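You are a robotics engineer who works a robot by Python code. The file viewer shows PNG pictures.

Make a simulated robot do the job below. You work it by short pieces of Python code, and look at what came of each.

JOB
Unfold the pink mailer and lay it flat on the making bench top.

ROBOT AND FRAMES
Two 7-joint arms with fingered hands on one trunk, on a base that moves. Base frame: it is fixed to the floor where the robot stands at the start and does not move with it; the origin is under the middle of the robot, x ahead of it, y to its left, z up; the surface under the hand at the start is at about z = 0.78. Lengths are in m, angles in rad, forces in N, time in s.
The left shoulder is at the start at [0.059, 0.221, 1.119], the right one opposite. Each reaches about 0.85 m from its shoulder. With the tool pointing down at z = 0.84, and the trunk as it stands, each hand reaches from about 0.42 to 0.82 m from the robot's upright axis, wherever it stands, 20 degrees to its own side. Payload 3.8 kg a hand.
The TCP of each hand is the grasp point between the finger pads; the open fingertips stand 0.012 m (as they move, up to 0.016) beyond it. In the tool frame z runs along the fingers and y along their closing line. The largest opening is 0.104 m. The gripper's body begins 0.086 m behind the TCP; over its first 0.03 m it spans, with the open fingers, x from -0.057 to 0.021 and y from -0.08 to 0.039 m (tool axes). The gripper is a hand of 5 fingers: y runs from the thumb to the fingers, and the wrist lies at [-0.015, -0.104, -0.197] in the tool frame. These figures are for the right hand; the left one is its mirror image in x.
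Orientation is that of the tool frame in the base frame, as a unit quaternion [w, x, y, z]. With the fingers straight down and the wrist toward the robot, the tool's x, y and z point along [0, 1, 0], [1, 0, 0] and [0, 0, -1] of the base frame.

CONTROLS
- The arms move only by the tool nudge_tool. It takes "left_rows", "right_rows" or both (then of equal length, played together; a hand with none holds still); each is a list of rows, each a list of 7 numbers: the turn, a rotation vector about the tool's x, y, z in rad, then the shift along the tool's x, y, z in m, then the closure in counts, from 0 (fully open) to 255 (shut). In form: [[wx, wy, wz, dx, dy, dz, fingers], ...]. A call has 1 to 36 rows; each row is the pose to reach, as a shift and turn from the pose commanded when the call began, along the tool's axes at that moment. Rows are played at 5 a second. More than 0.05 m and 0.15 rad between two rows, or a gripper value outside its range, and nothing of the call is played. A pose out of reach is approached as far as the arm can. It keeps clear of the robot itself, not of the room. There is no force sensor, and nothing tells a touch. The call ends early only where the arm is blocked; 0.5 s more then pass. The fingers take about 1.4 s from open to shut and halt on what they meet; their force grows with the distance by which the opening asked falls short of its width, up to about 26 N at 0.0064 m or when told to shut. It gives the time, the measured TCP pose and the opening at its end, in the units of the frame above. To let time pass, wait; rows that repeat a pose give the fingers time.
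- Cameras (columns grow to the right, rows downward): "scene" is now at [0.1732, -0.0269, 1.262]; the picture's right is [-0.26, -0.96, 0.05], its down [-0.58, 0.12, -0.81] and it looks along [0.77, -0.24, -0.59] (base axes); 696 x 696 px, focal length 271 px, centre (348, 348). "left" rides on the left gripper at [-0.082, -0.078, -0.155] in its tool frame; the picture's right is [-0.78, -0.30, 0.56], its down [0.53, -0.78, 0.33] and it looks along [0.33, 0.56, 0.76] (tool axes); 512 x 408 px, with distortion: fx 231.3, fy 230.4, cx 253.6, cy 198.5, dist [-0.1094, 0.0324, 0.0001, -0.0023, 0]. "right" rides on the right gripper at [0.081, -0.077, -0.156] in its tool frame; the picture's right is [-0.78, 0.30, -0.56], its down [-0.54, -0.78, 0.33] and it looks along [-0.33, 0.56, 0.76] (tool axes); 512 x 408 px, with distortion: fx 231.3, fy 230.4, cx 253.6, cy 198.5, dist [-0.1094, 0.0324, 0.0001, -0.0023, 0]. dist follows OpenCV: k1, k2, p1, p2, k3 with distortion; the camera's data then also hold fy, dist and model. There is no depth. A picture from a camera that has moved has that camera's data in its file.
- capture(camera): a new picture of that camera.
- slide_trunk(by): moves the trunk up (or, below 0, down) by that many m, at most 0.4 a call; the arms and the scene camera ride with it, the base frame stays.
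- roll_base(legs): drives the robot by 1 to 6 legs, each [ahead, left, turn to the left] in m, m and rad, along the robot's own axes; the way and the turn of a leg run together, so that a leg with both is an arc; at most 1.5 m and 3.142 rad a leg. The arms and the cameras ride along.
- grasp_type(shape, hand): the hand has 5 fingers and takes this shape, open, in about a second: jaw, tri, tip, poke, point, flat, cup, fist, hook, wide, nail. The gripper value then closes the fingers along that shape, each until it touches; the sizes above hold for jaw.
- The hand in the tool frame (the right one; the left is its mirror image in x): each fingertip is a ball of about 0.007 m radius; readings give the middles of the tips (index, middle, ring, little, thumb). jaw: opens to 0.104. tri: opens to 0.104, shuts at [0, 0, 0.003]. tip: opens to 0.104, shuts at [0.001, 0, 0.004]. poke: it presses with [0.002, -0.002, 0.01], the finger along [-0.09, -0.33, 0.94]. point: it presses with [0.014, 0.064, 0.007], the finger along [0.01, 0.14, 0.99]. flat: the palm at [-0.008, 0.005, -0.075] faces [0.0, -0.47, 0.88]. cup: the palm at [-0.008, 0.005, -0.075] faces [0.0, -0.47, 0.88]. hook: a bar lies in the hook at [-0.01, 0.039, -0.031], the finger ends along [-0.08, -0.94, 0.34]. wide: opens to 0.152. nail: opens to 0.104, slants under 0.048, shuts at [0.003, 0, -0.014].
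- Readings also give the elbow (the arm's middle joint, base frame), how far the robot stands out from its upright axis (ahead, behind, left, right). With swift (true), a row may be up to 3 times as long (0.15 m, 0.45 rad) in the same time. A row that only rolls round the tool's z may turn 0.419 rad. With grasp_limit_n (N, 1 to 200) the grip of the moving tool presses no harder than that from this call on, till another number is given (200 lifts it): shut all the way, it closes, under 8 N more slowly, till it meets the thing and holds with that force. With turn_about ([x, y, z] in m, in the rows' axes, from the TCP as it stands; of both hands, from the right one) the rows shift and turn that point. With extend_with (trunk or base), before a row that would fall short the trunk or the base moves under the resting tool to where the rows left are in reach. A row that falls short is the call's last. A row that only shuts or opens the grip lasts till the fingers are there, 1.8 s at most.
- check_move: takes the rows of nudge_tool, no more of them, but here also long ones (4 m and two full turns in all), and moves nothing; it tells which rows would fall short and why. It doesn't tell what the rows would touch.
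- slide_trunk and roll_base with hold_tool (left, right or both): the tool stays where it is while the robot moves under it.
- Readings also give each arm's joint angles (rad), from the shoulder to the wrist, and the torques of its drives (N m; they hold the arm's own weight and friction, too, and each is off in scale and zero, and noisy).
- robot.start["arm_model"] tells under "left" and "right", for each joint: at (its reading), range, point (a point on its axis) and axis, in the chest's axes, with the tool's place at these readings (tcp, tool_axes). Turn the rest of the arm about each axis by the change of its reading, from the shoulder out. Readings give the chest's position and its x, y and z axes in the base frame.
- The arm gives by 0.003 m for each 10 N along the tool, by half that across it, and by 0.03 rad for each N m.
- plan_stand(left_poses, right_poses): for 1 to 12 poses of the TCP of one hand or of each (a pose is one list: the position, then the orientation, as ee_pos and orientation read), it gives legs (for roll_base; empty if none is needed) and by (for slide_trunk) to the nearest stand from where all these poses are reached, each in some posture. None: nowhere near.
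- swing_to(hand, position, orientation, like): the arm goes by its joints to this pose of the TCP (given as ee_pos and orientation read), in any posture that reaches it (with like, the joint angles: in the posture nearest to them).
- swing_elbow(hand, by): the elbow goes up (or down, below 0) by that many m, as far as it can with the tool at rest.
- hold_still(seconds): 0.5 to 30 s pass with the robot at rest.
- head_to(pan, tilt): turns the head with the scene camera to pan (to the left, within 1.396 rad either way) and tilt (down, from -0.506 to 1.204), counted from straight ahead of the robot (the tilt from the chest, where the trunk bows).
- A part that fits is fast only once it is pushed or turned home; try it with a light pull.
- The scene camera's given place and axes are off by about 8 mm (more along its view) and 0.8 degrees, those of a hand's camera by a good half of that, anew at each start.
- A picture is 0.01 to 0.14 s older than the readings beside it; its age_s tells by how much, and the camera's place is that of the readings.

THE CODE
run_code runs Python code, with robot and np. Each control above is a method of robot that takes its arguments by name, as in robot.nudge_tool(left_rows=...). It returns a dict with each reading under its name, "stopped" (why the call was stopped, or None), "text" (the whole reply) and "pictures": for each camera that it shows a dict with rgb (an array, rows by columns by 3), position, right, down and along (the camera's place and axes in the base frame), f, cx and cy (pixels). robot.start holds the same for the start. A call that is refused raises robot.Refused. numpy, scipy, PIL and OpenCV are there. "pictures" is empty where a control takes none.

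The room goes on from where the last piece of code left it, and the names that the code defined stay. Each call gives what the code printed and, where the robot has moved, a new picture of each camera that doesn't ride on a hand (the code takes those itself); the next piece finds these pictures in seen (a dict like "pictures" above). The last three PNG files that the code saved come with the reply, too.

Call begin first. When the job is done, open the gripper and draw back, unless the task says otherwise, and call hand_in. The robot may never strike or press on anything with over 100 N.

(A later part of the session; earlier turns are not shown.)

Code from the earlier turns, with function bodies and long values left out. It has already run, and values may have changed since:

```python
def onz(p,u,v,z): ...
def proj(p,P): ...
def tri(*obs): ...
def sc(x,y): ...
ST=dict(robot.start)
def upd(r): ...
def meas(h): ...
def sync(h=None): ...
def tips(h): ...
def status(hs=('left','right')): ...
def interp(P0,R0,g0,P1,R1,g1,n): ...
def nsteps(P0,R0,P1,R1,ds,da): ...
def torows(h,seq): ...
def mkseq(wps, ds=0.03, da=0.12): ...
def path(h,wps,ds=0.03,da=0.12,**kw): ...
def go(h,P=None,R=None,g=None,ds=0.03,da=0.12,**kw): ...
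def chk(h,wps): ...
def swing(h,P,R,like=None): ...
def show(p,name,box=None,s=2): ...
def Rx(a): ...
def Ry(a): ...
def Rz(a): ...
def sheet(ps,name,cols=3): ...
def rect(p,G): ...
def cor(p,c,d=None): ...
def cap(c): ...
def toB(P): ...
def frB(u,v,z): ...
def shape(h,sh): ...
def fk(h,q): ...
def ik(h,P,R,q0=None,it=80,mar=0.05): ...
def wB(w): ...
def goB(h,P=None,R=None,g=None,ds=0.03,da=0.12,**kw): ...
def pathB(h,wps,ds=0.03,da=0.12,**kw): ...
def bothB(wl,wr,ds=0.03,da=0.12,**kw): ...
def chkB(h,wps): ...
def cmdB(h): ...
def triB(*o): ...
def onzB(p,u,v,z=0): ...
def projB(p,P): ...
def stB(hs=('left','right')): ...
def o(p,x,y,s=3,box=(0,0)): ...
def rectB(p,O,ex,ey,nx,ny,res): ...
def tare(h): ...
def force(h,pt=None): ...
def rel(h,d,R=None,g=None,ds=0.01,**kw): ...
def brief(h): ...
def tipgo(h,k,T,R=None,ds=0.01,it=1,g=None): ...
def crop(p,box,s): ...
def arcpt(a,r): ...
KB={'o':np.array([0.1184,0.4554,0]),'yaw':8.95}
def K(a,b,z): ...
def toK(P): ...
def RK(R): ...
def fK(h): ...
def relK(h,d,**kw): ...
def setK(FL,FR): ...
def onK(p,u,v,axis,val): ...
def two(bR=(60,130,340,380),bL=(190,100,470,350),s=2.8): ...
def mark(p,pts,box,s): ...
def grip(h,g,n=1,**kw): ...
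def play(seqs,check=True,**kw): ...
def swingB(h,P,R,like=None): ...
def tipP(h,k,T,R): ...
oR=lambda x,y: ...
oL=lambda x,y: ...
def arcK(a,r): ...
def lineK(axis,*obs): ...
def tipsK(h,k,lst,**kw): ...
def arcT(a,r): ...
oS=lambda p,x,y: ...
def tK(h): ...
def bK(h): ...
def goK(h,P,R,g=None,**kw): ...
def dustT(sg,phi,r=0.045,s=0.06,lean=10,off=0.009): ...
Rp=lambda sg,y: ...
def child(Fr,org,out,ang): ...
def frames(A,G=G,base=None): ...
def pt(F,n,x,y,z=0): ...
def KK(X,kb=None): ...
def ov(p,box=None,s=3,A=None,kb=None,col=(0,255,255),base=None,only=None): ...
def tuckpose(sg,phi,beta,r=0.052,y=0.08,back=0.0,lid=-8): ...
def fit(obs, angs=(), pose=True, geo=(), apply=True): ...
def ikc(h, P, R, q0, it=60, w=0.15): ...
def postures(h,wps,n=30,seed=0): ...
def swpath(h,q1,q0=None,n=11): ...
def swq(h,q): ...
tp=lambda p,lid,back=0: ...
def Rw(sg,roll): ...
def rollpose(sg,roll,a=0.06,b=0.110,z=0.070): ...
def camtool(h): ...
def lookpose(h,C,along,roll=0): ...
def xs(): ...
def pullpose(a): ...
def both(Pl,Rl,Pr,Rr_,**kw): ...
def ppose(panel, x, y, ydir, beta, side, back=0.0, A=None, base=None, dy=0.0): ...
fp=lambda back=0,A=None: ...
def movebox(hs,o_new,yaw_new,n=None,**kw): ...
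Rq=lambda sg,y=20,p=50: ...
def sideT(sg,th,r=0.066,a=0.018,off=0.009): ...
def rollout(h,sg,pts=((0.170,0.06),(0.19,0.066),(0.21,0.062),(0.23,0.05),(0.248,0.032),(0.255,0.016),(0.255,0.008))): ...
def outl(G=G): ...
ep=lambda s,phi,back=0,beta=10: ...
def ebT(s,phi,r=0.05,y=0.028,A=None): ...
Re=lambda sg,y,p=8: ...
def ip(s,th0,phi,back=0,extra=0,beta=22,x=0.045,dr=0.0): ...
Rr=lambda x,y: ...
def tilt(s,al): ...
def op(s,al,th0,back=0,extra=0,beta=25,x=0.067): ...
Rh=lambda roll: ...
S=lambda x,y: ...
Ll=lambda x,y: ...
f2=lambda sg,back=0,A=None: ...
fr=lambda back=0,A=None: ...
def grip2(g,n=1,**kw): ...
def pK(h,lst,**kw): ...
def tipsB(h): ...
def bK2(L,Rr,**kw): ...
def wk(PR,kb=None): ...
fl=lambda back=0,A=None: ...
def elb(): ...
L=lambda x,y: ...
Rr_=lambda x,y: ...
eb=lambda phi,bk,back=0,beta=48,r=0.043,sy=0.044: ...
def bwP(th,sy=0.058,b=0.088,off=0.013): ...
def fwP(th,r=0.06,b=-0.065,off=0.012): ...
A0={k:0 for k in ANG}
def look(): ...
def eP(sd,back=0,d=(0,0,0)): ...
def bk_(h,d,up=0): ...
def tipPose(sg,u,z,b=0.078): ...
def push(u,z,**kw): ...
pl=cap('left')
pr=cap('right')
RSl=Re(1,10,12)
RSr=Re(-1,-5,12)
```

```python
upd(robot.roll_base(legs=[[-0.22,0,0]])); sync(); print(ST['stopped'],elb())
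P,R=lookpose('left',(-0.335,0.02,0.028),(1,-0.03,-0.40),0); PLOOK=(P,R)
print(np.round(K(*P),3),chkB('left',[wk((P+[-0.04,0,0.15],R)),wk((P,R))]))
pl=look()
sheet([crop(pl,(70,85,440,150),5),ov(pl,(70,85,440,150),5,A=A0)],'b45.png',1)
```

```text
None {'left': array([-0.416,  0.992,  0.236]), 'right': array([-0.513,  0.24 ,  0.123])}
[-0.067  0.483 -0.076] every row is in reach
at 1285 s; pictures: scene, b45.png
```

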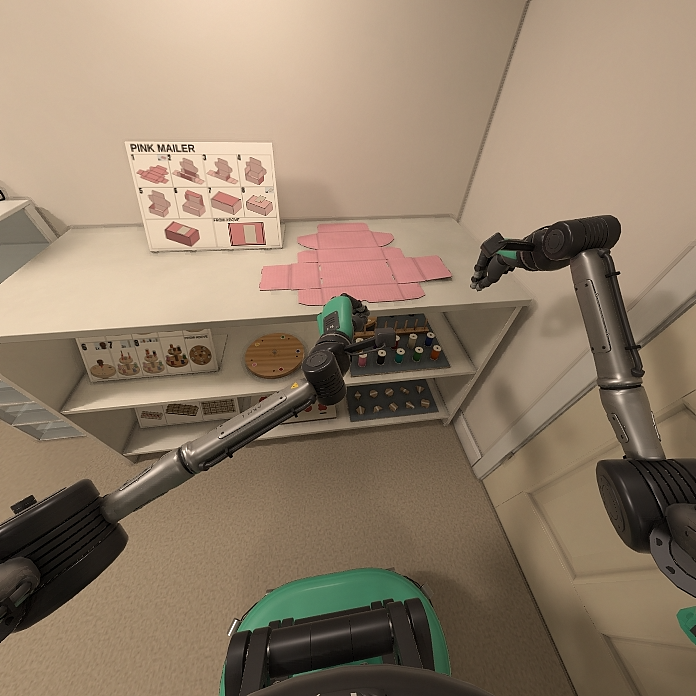

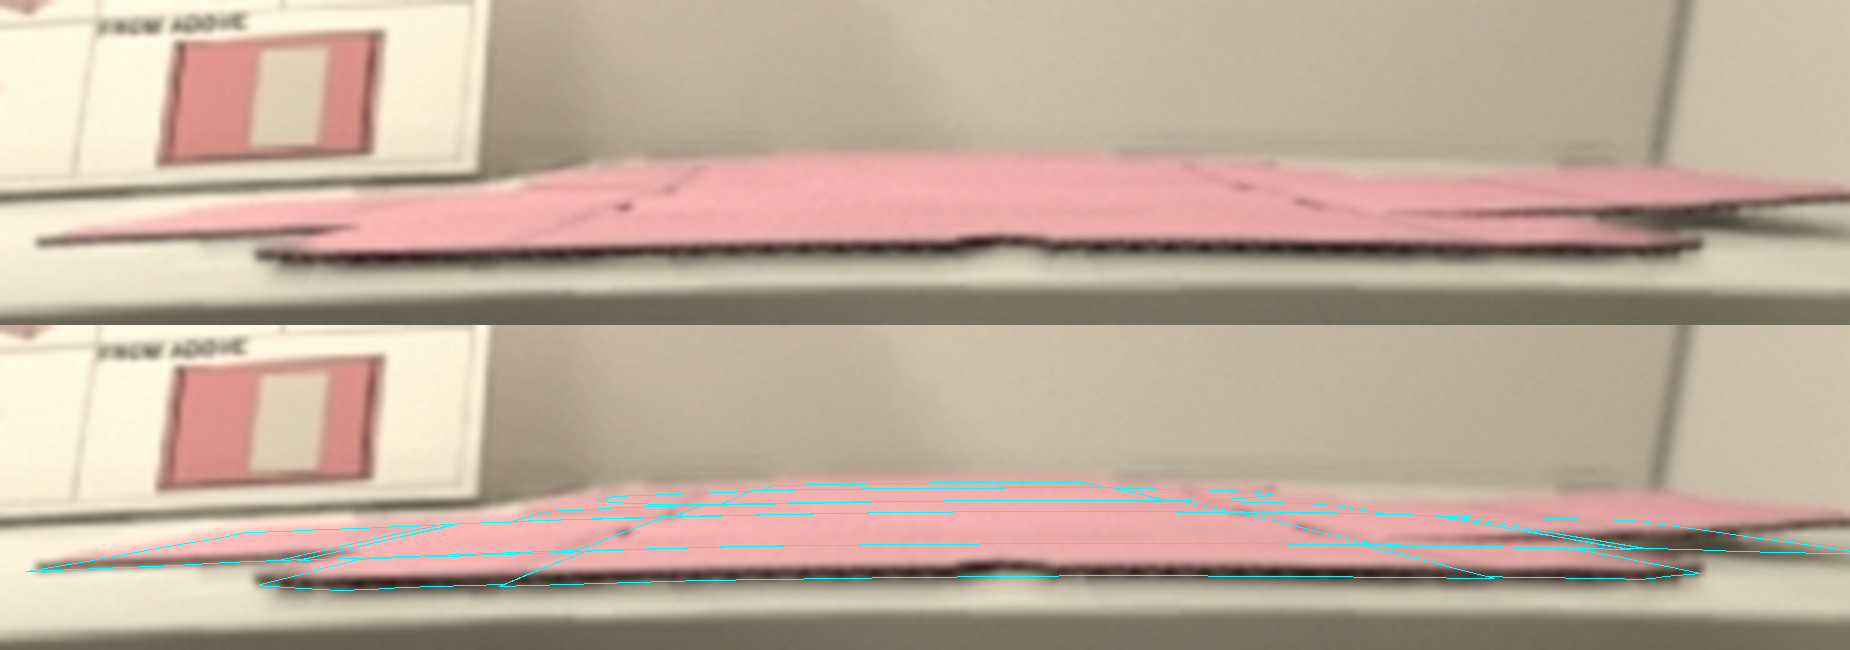

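```python
pl0=pl
upd(robot.hold_still(seconds=30)); upd(robot.hold_still(seconds=30))
pl=look()
sheet([crop(pl0,(62,85,462,150),5),crop(pl,(62,85,462,150),5),ov(pl,(62,85,462,150),5,A=A0)],'b46.png',1)
```

```text
at 1349 s; pictures: scene, b46.png
```

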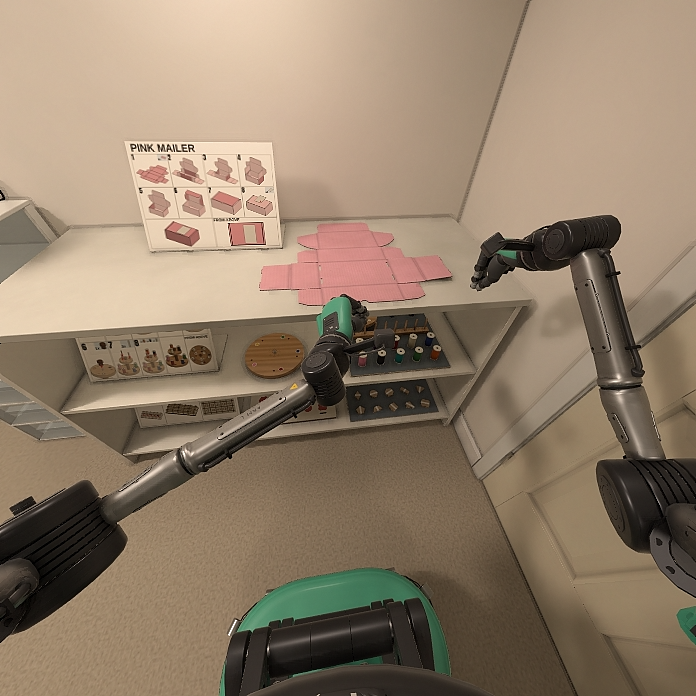

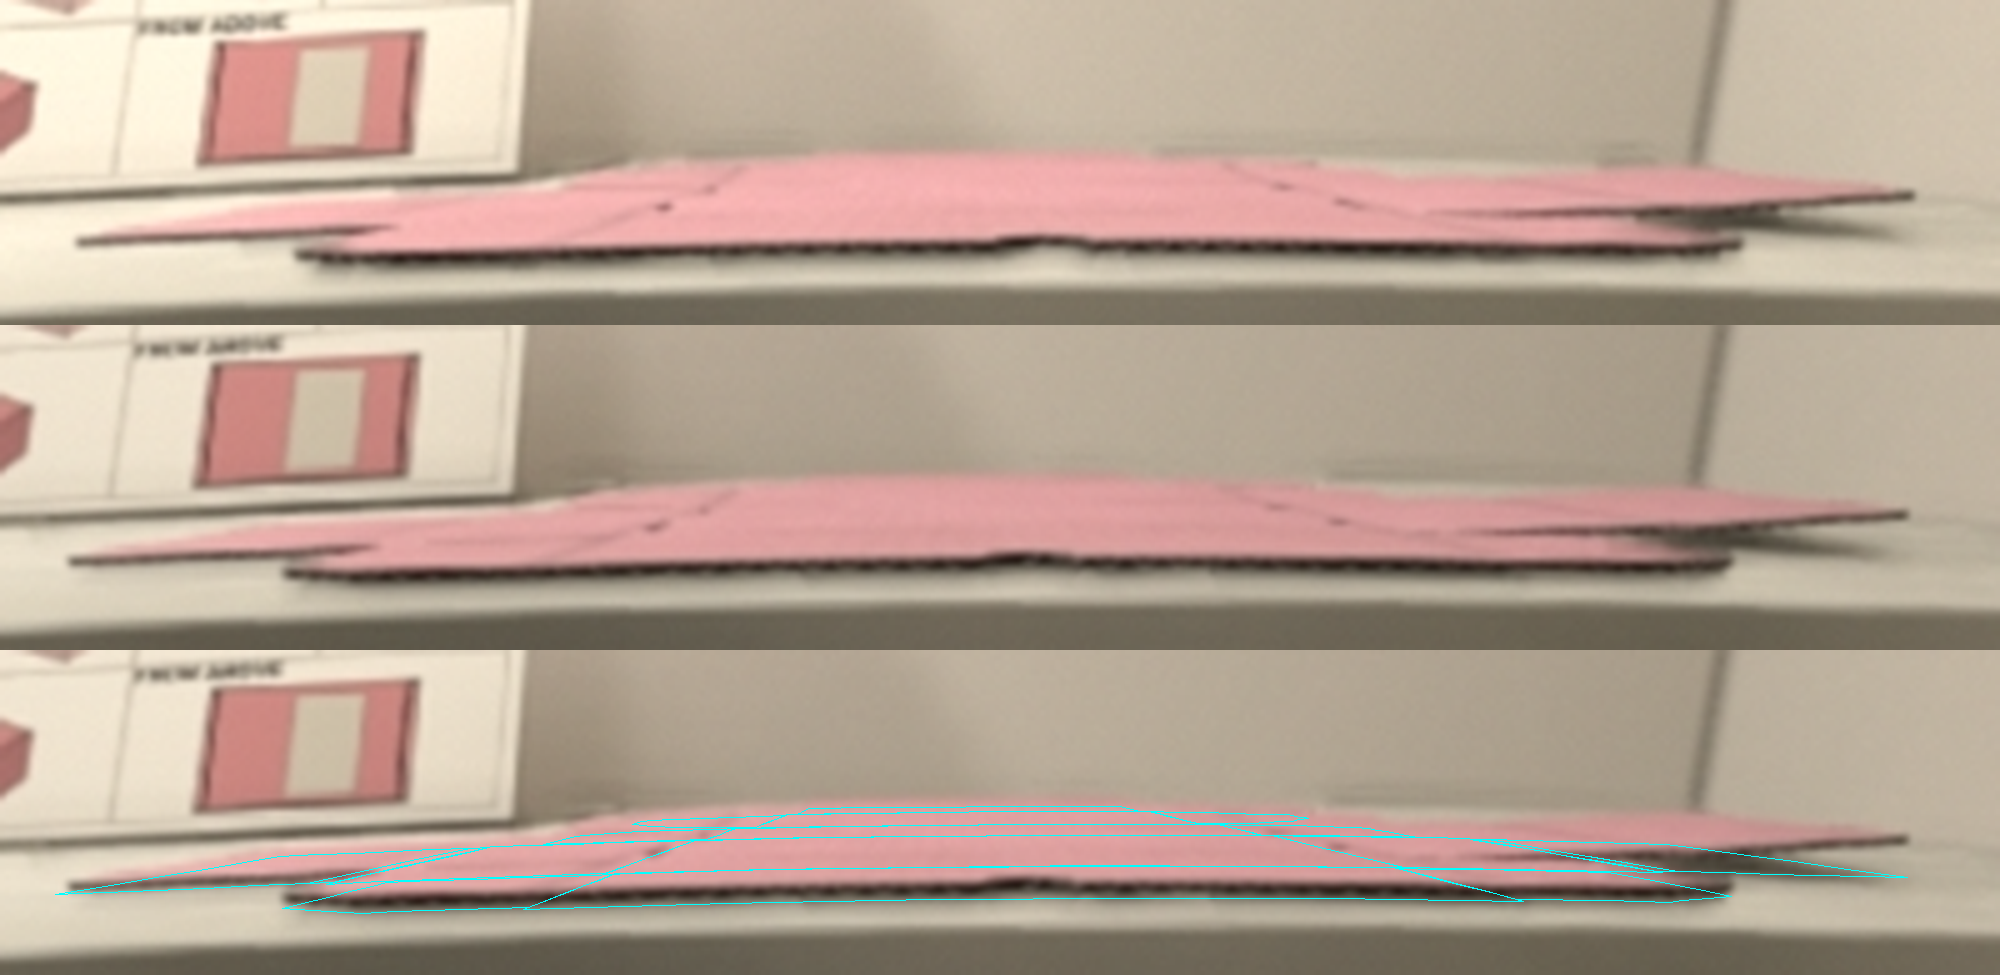

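```python
goK('left',(-0.22,0.30,0.16),Re(1,5,20))
upd(robot.roll_base(legs=[[-0.08,0,0]])); sync(); print(ST['stopped'],elb())
shape('left','jaw'); shape('right','jaw')
print(ST['left_width'],ST['right_width']); bK('left'); bK('right')
s=cap('scene')
sheet([crop(robot.start['pictures']['scene'],(0,100,696,560),1.4),crop(s,(60,110,560,440),1.95)],'b47.png',2)
```

```text
None {'left': array([-0.545,  1.054,  0.24 ]), 'right': array([-0.587,  0.238,  0.118])}
jaw 0.0945 [[-0.0074, 0.0527, 0.0039], [0.01, 0.0576, 0.0035], [0.0283, 0.0524, 0.0017], [0.0438, 0.0452, -0.0126], [-0.0007, -0.056, 0.0033]]
jaw 0.0974 [[0.0071, 0.0535, 0.0043], [-0.0115, 0.0562, 0.0058], [-0.0278, 0.0559, 0.001], [-0.0424, 0.0463, -0.0143], [0.0, -0.056, 0.003]]
0.1028 0.0974
l cmdK [-0.2974  0.297   0.1564] idx [-0.2434  0.2863  0.1735] th [-0.3524  0.3011  0.1346] F [ 3.6  0.2 -2.9] q [ 1.25  0.92 -1.06  2.04  0.52 -1.2   1.01]
r cmdK [-0.2704 -0.22    0.1206] idx [-0.2168 -0.2174  0.1275] th [-0.3244 -0.2156  0.106 ] F [ 2.9 -1.1 -2.3] q [ 0.66  0.57  0.02  1.73  0.49 -1.34  0.13]
at 1355 s; pictures: scene, b47.png
```

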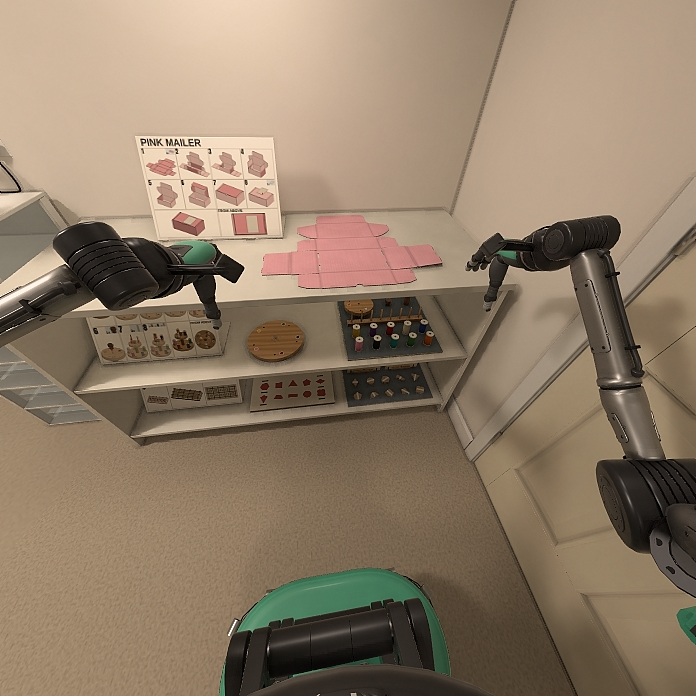

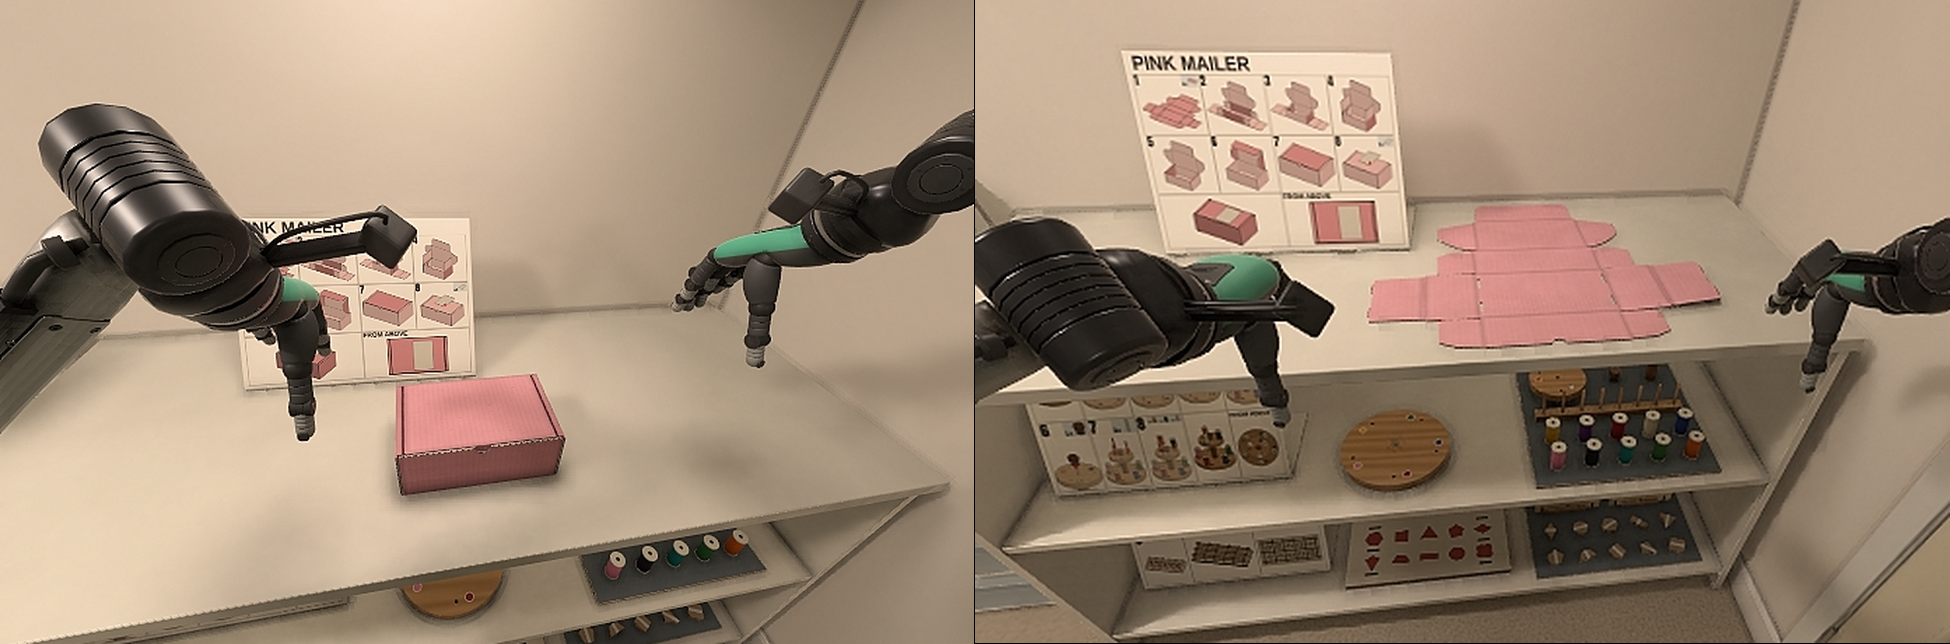

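Request:
hand_in()

```text
Handed in.
```

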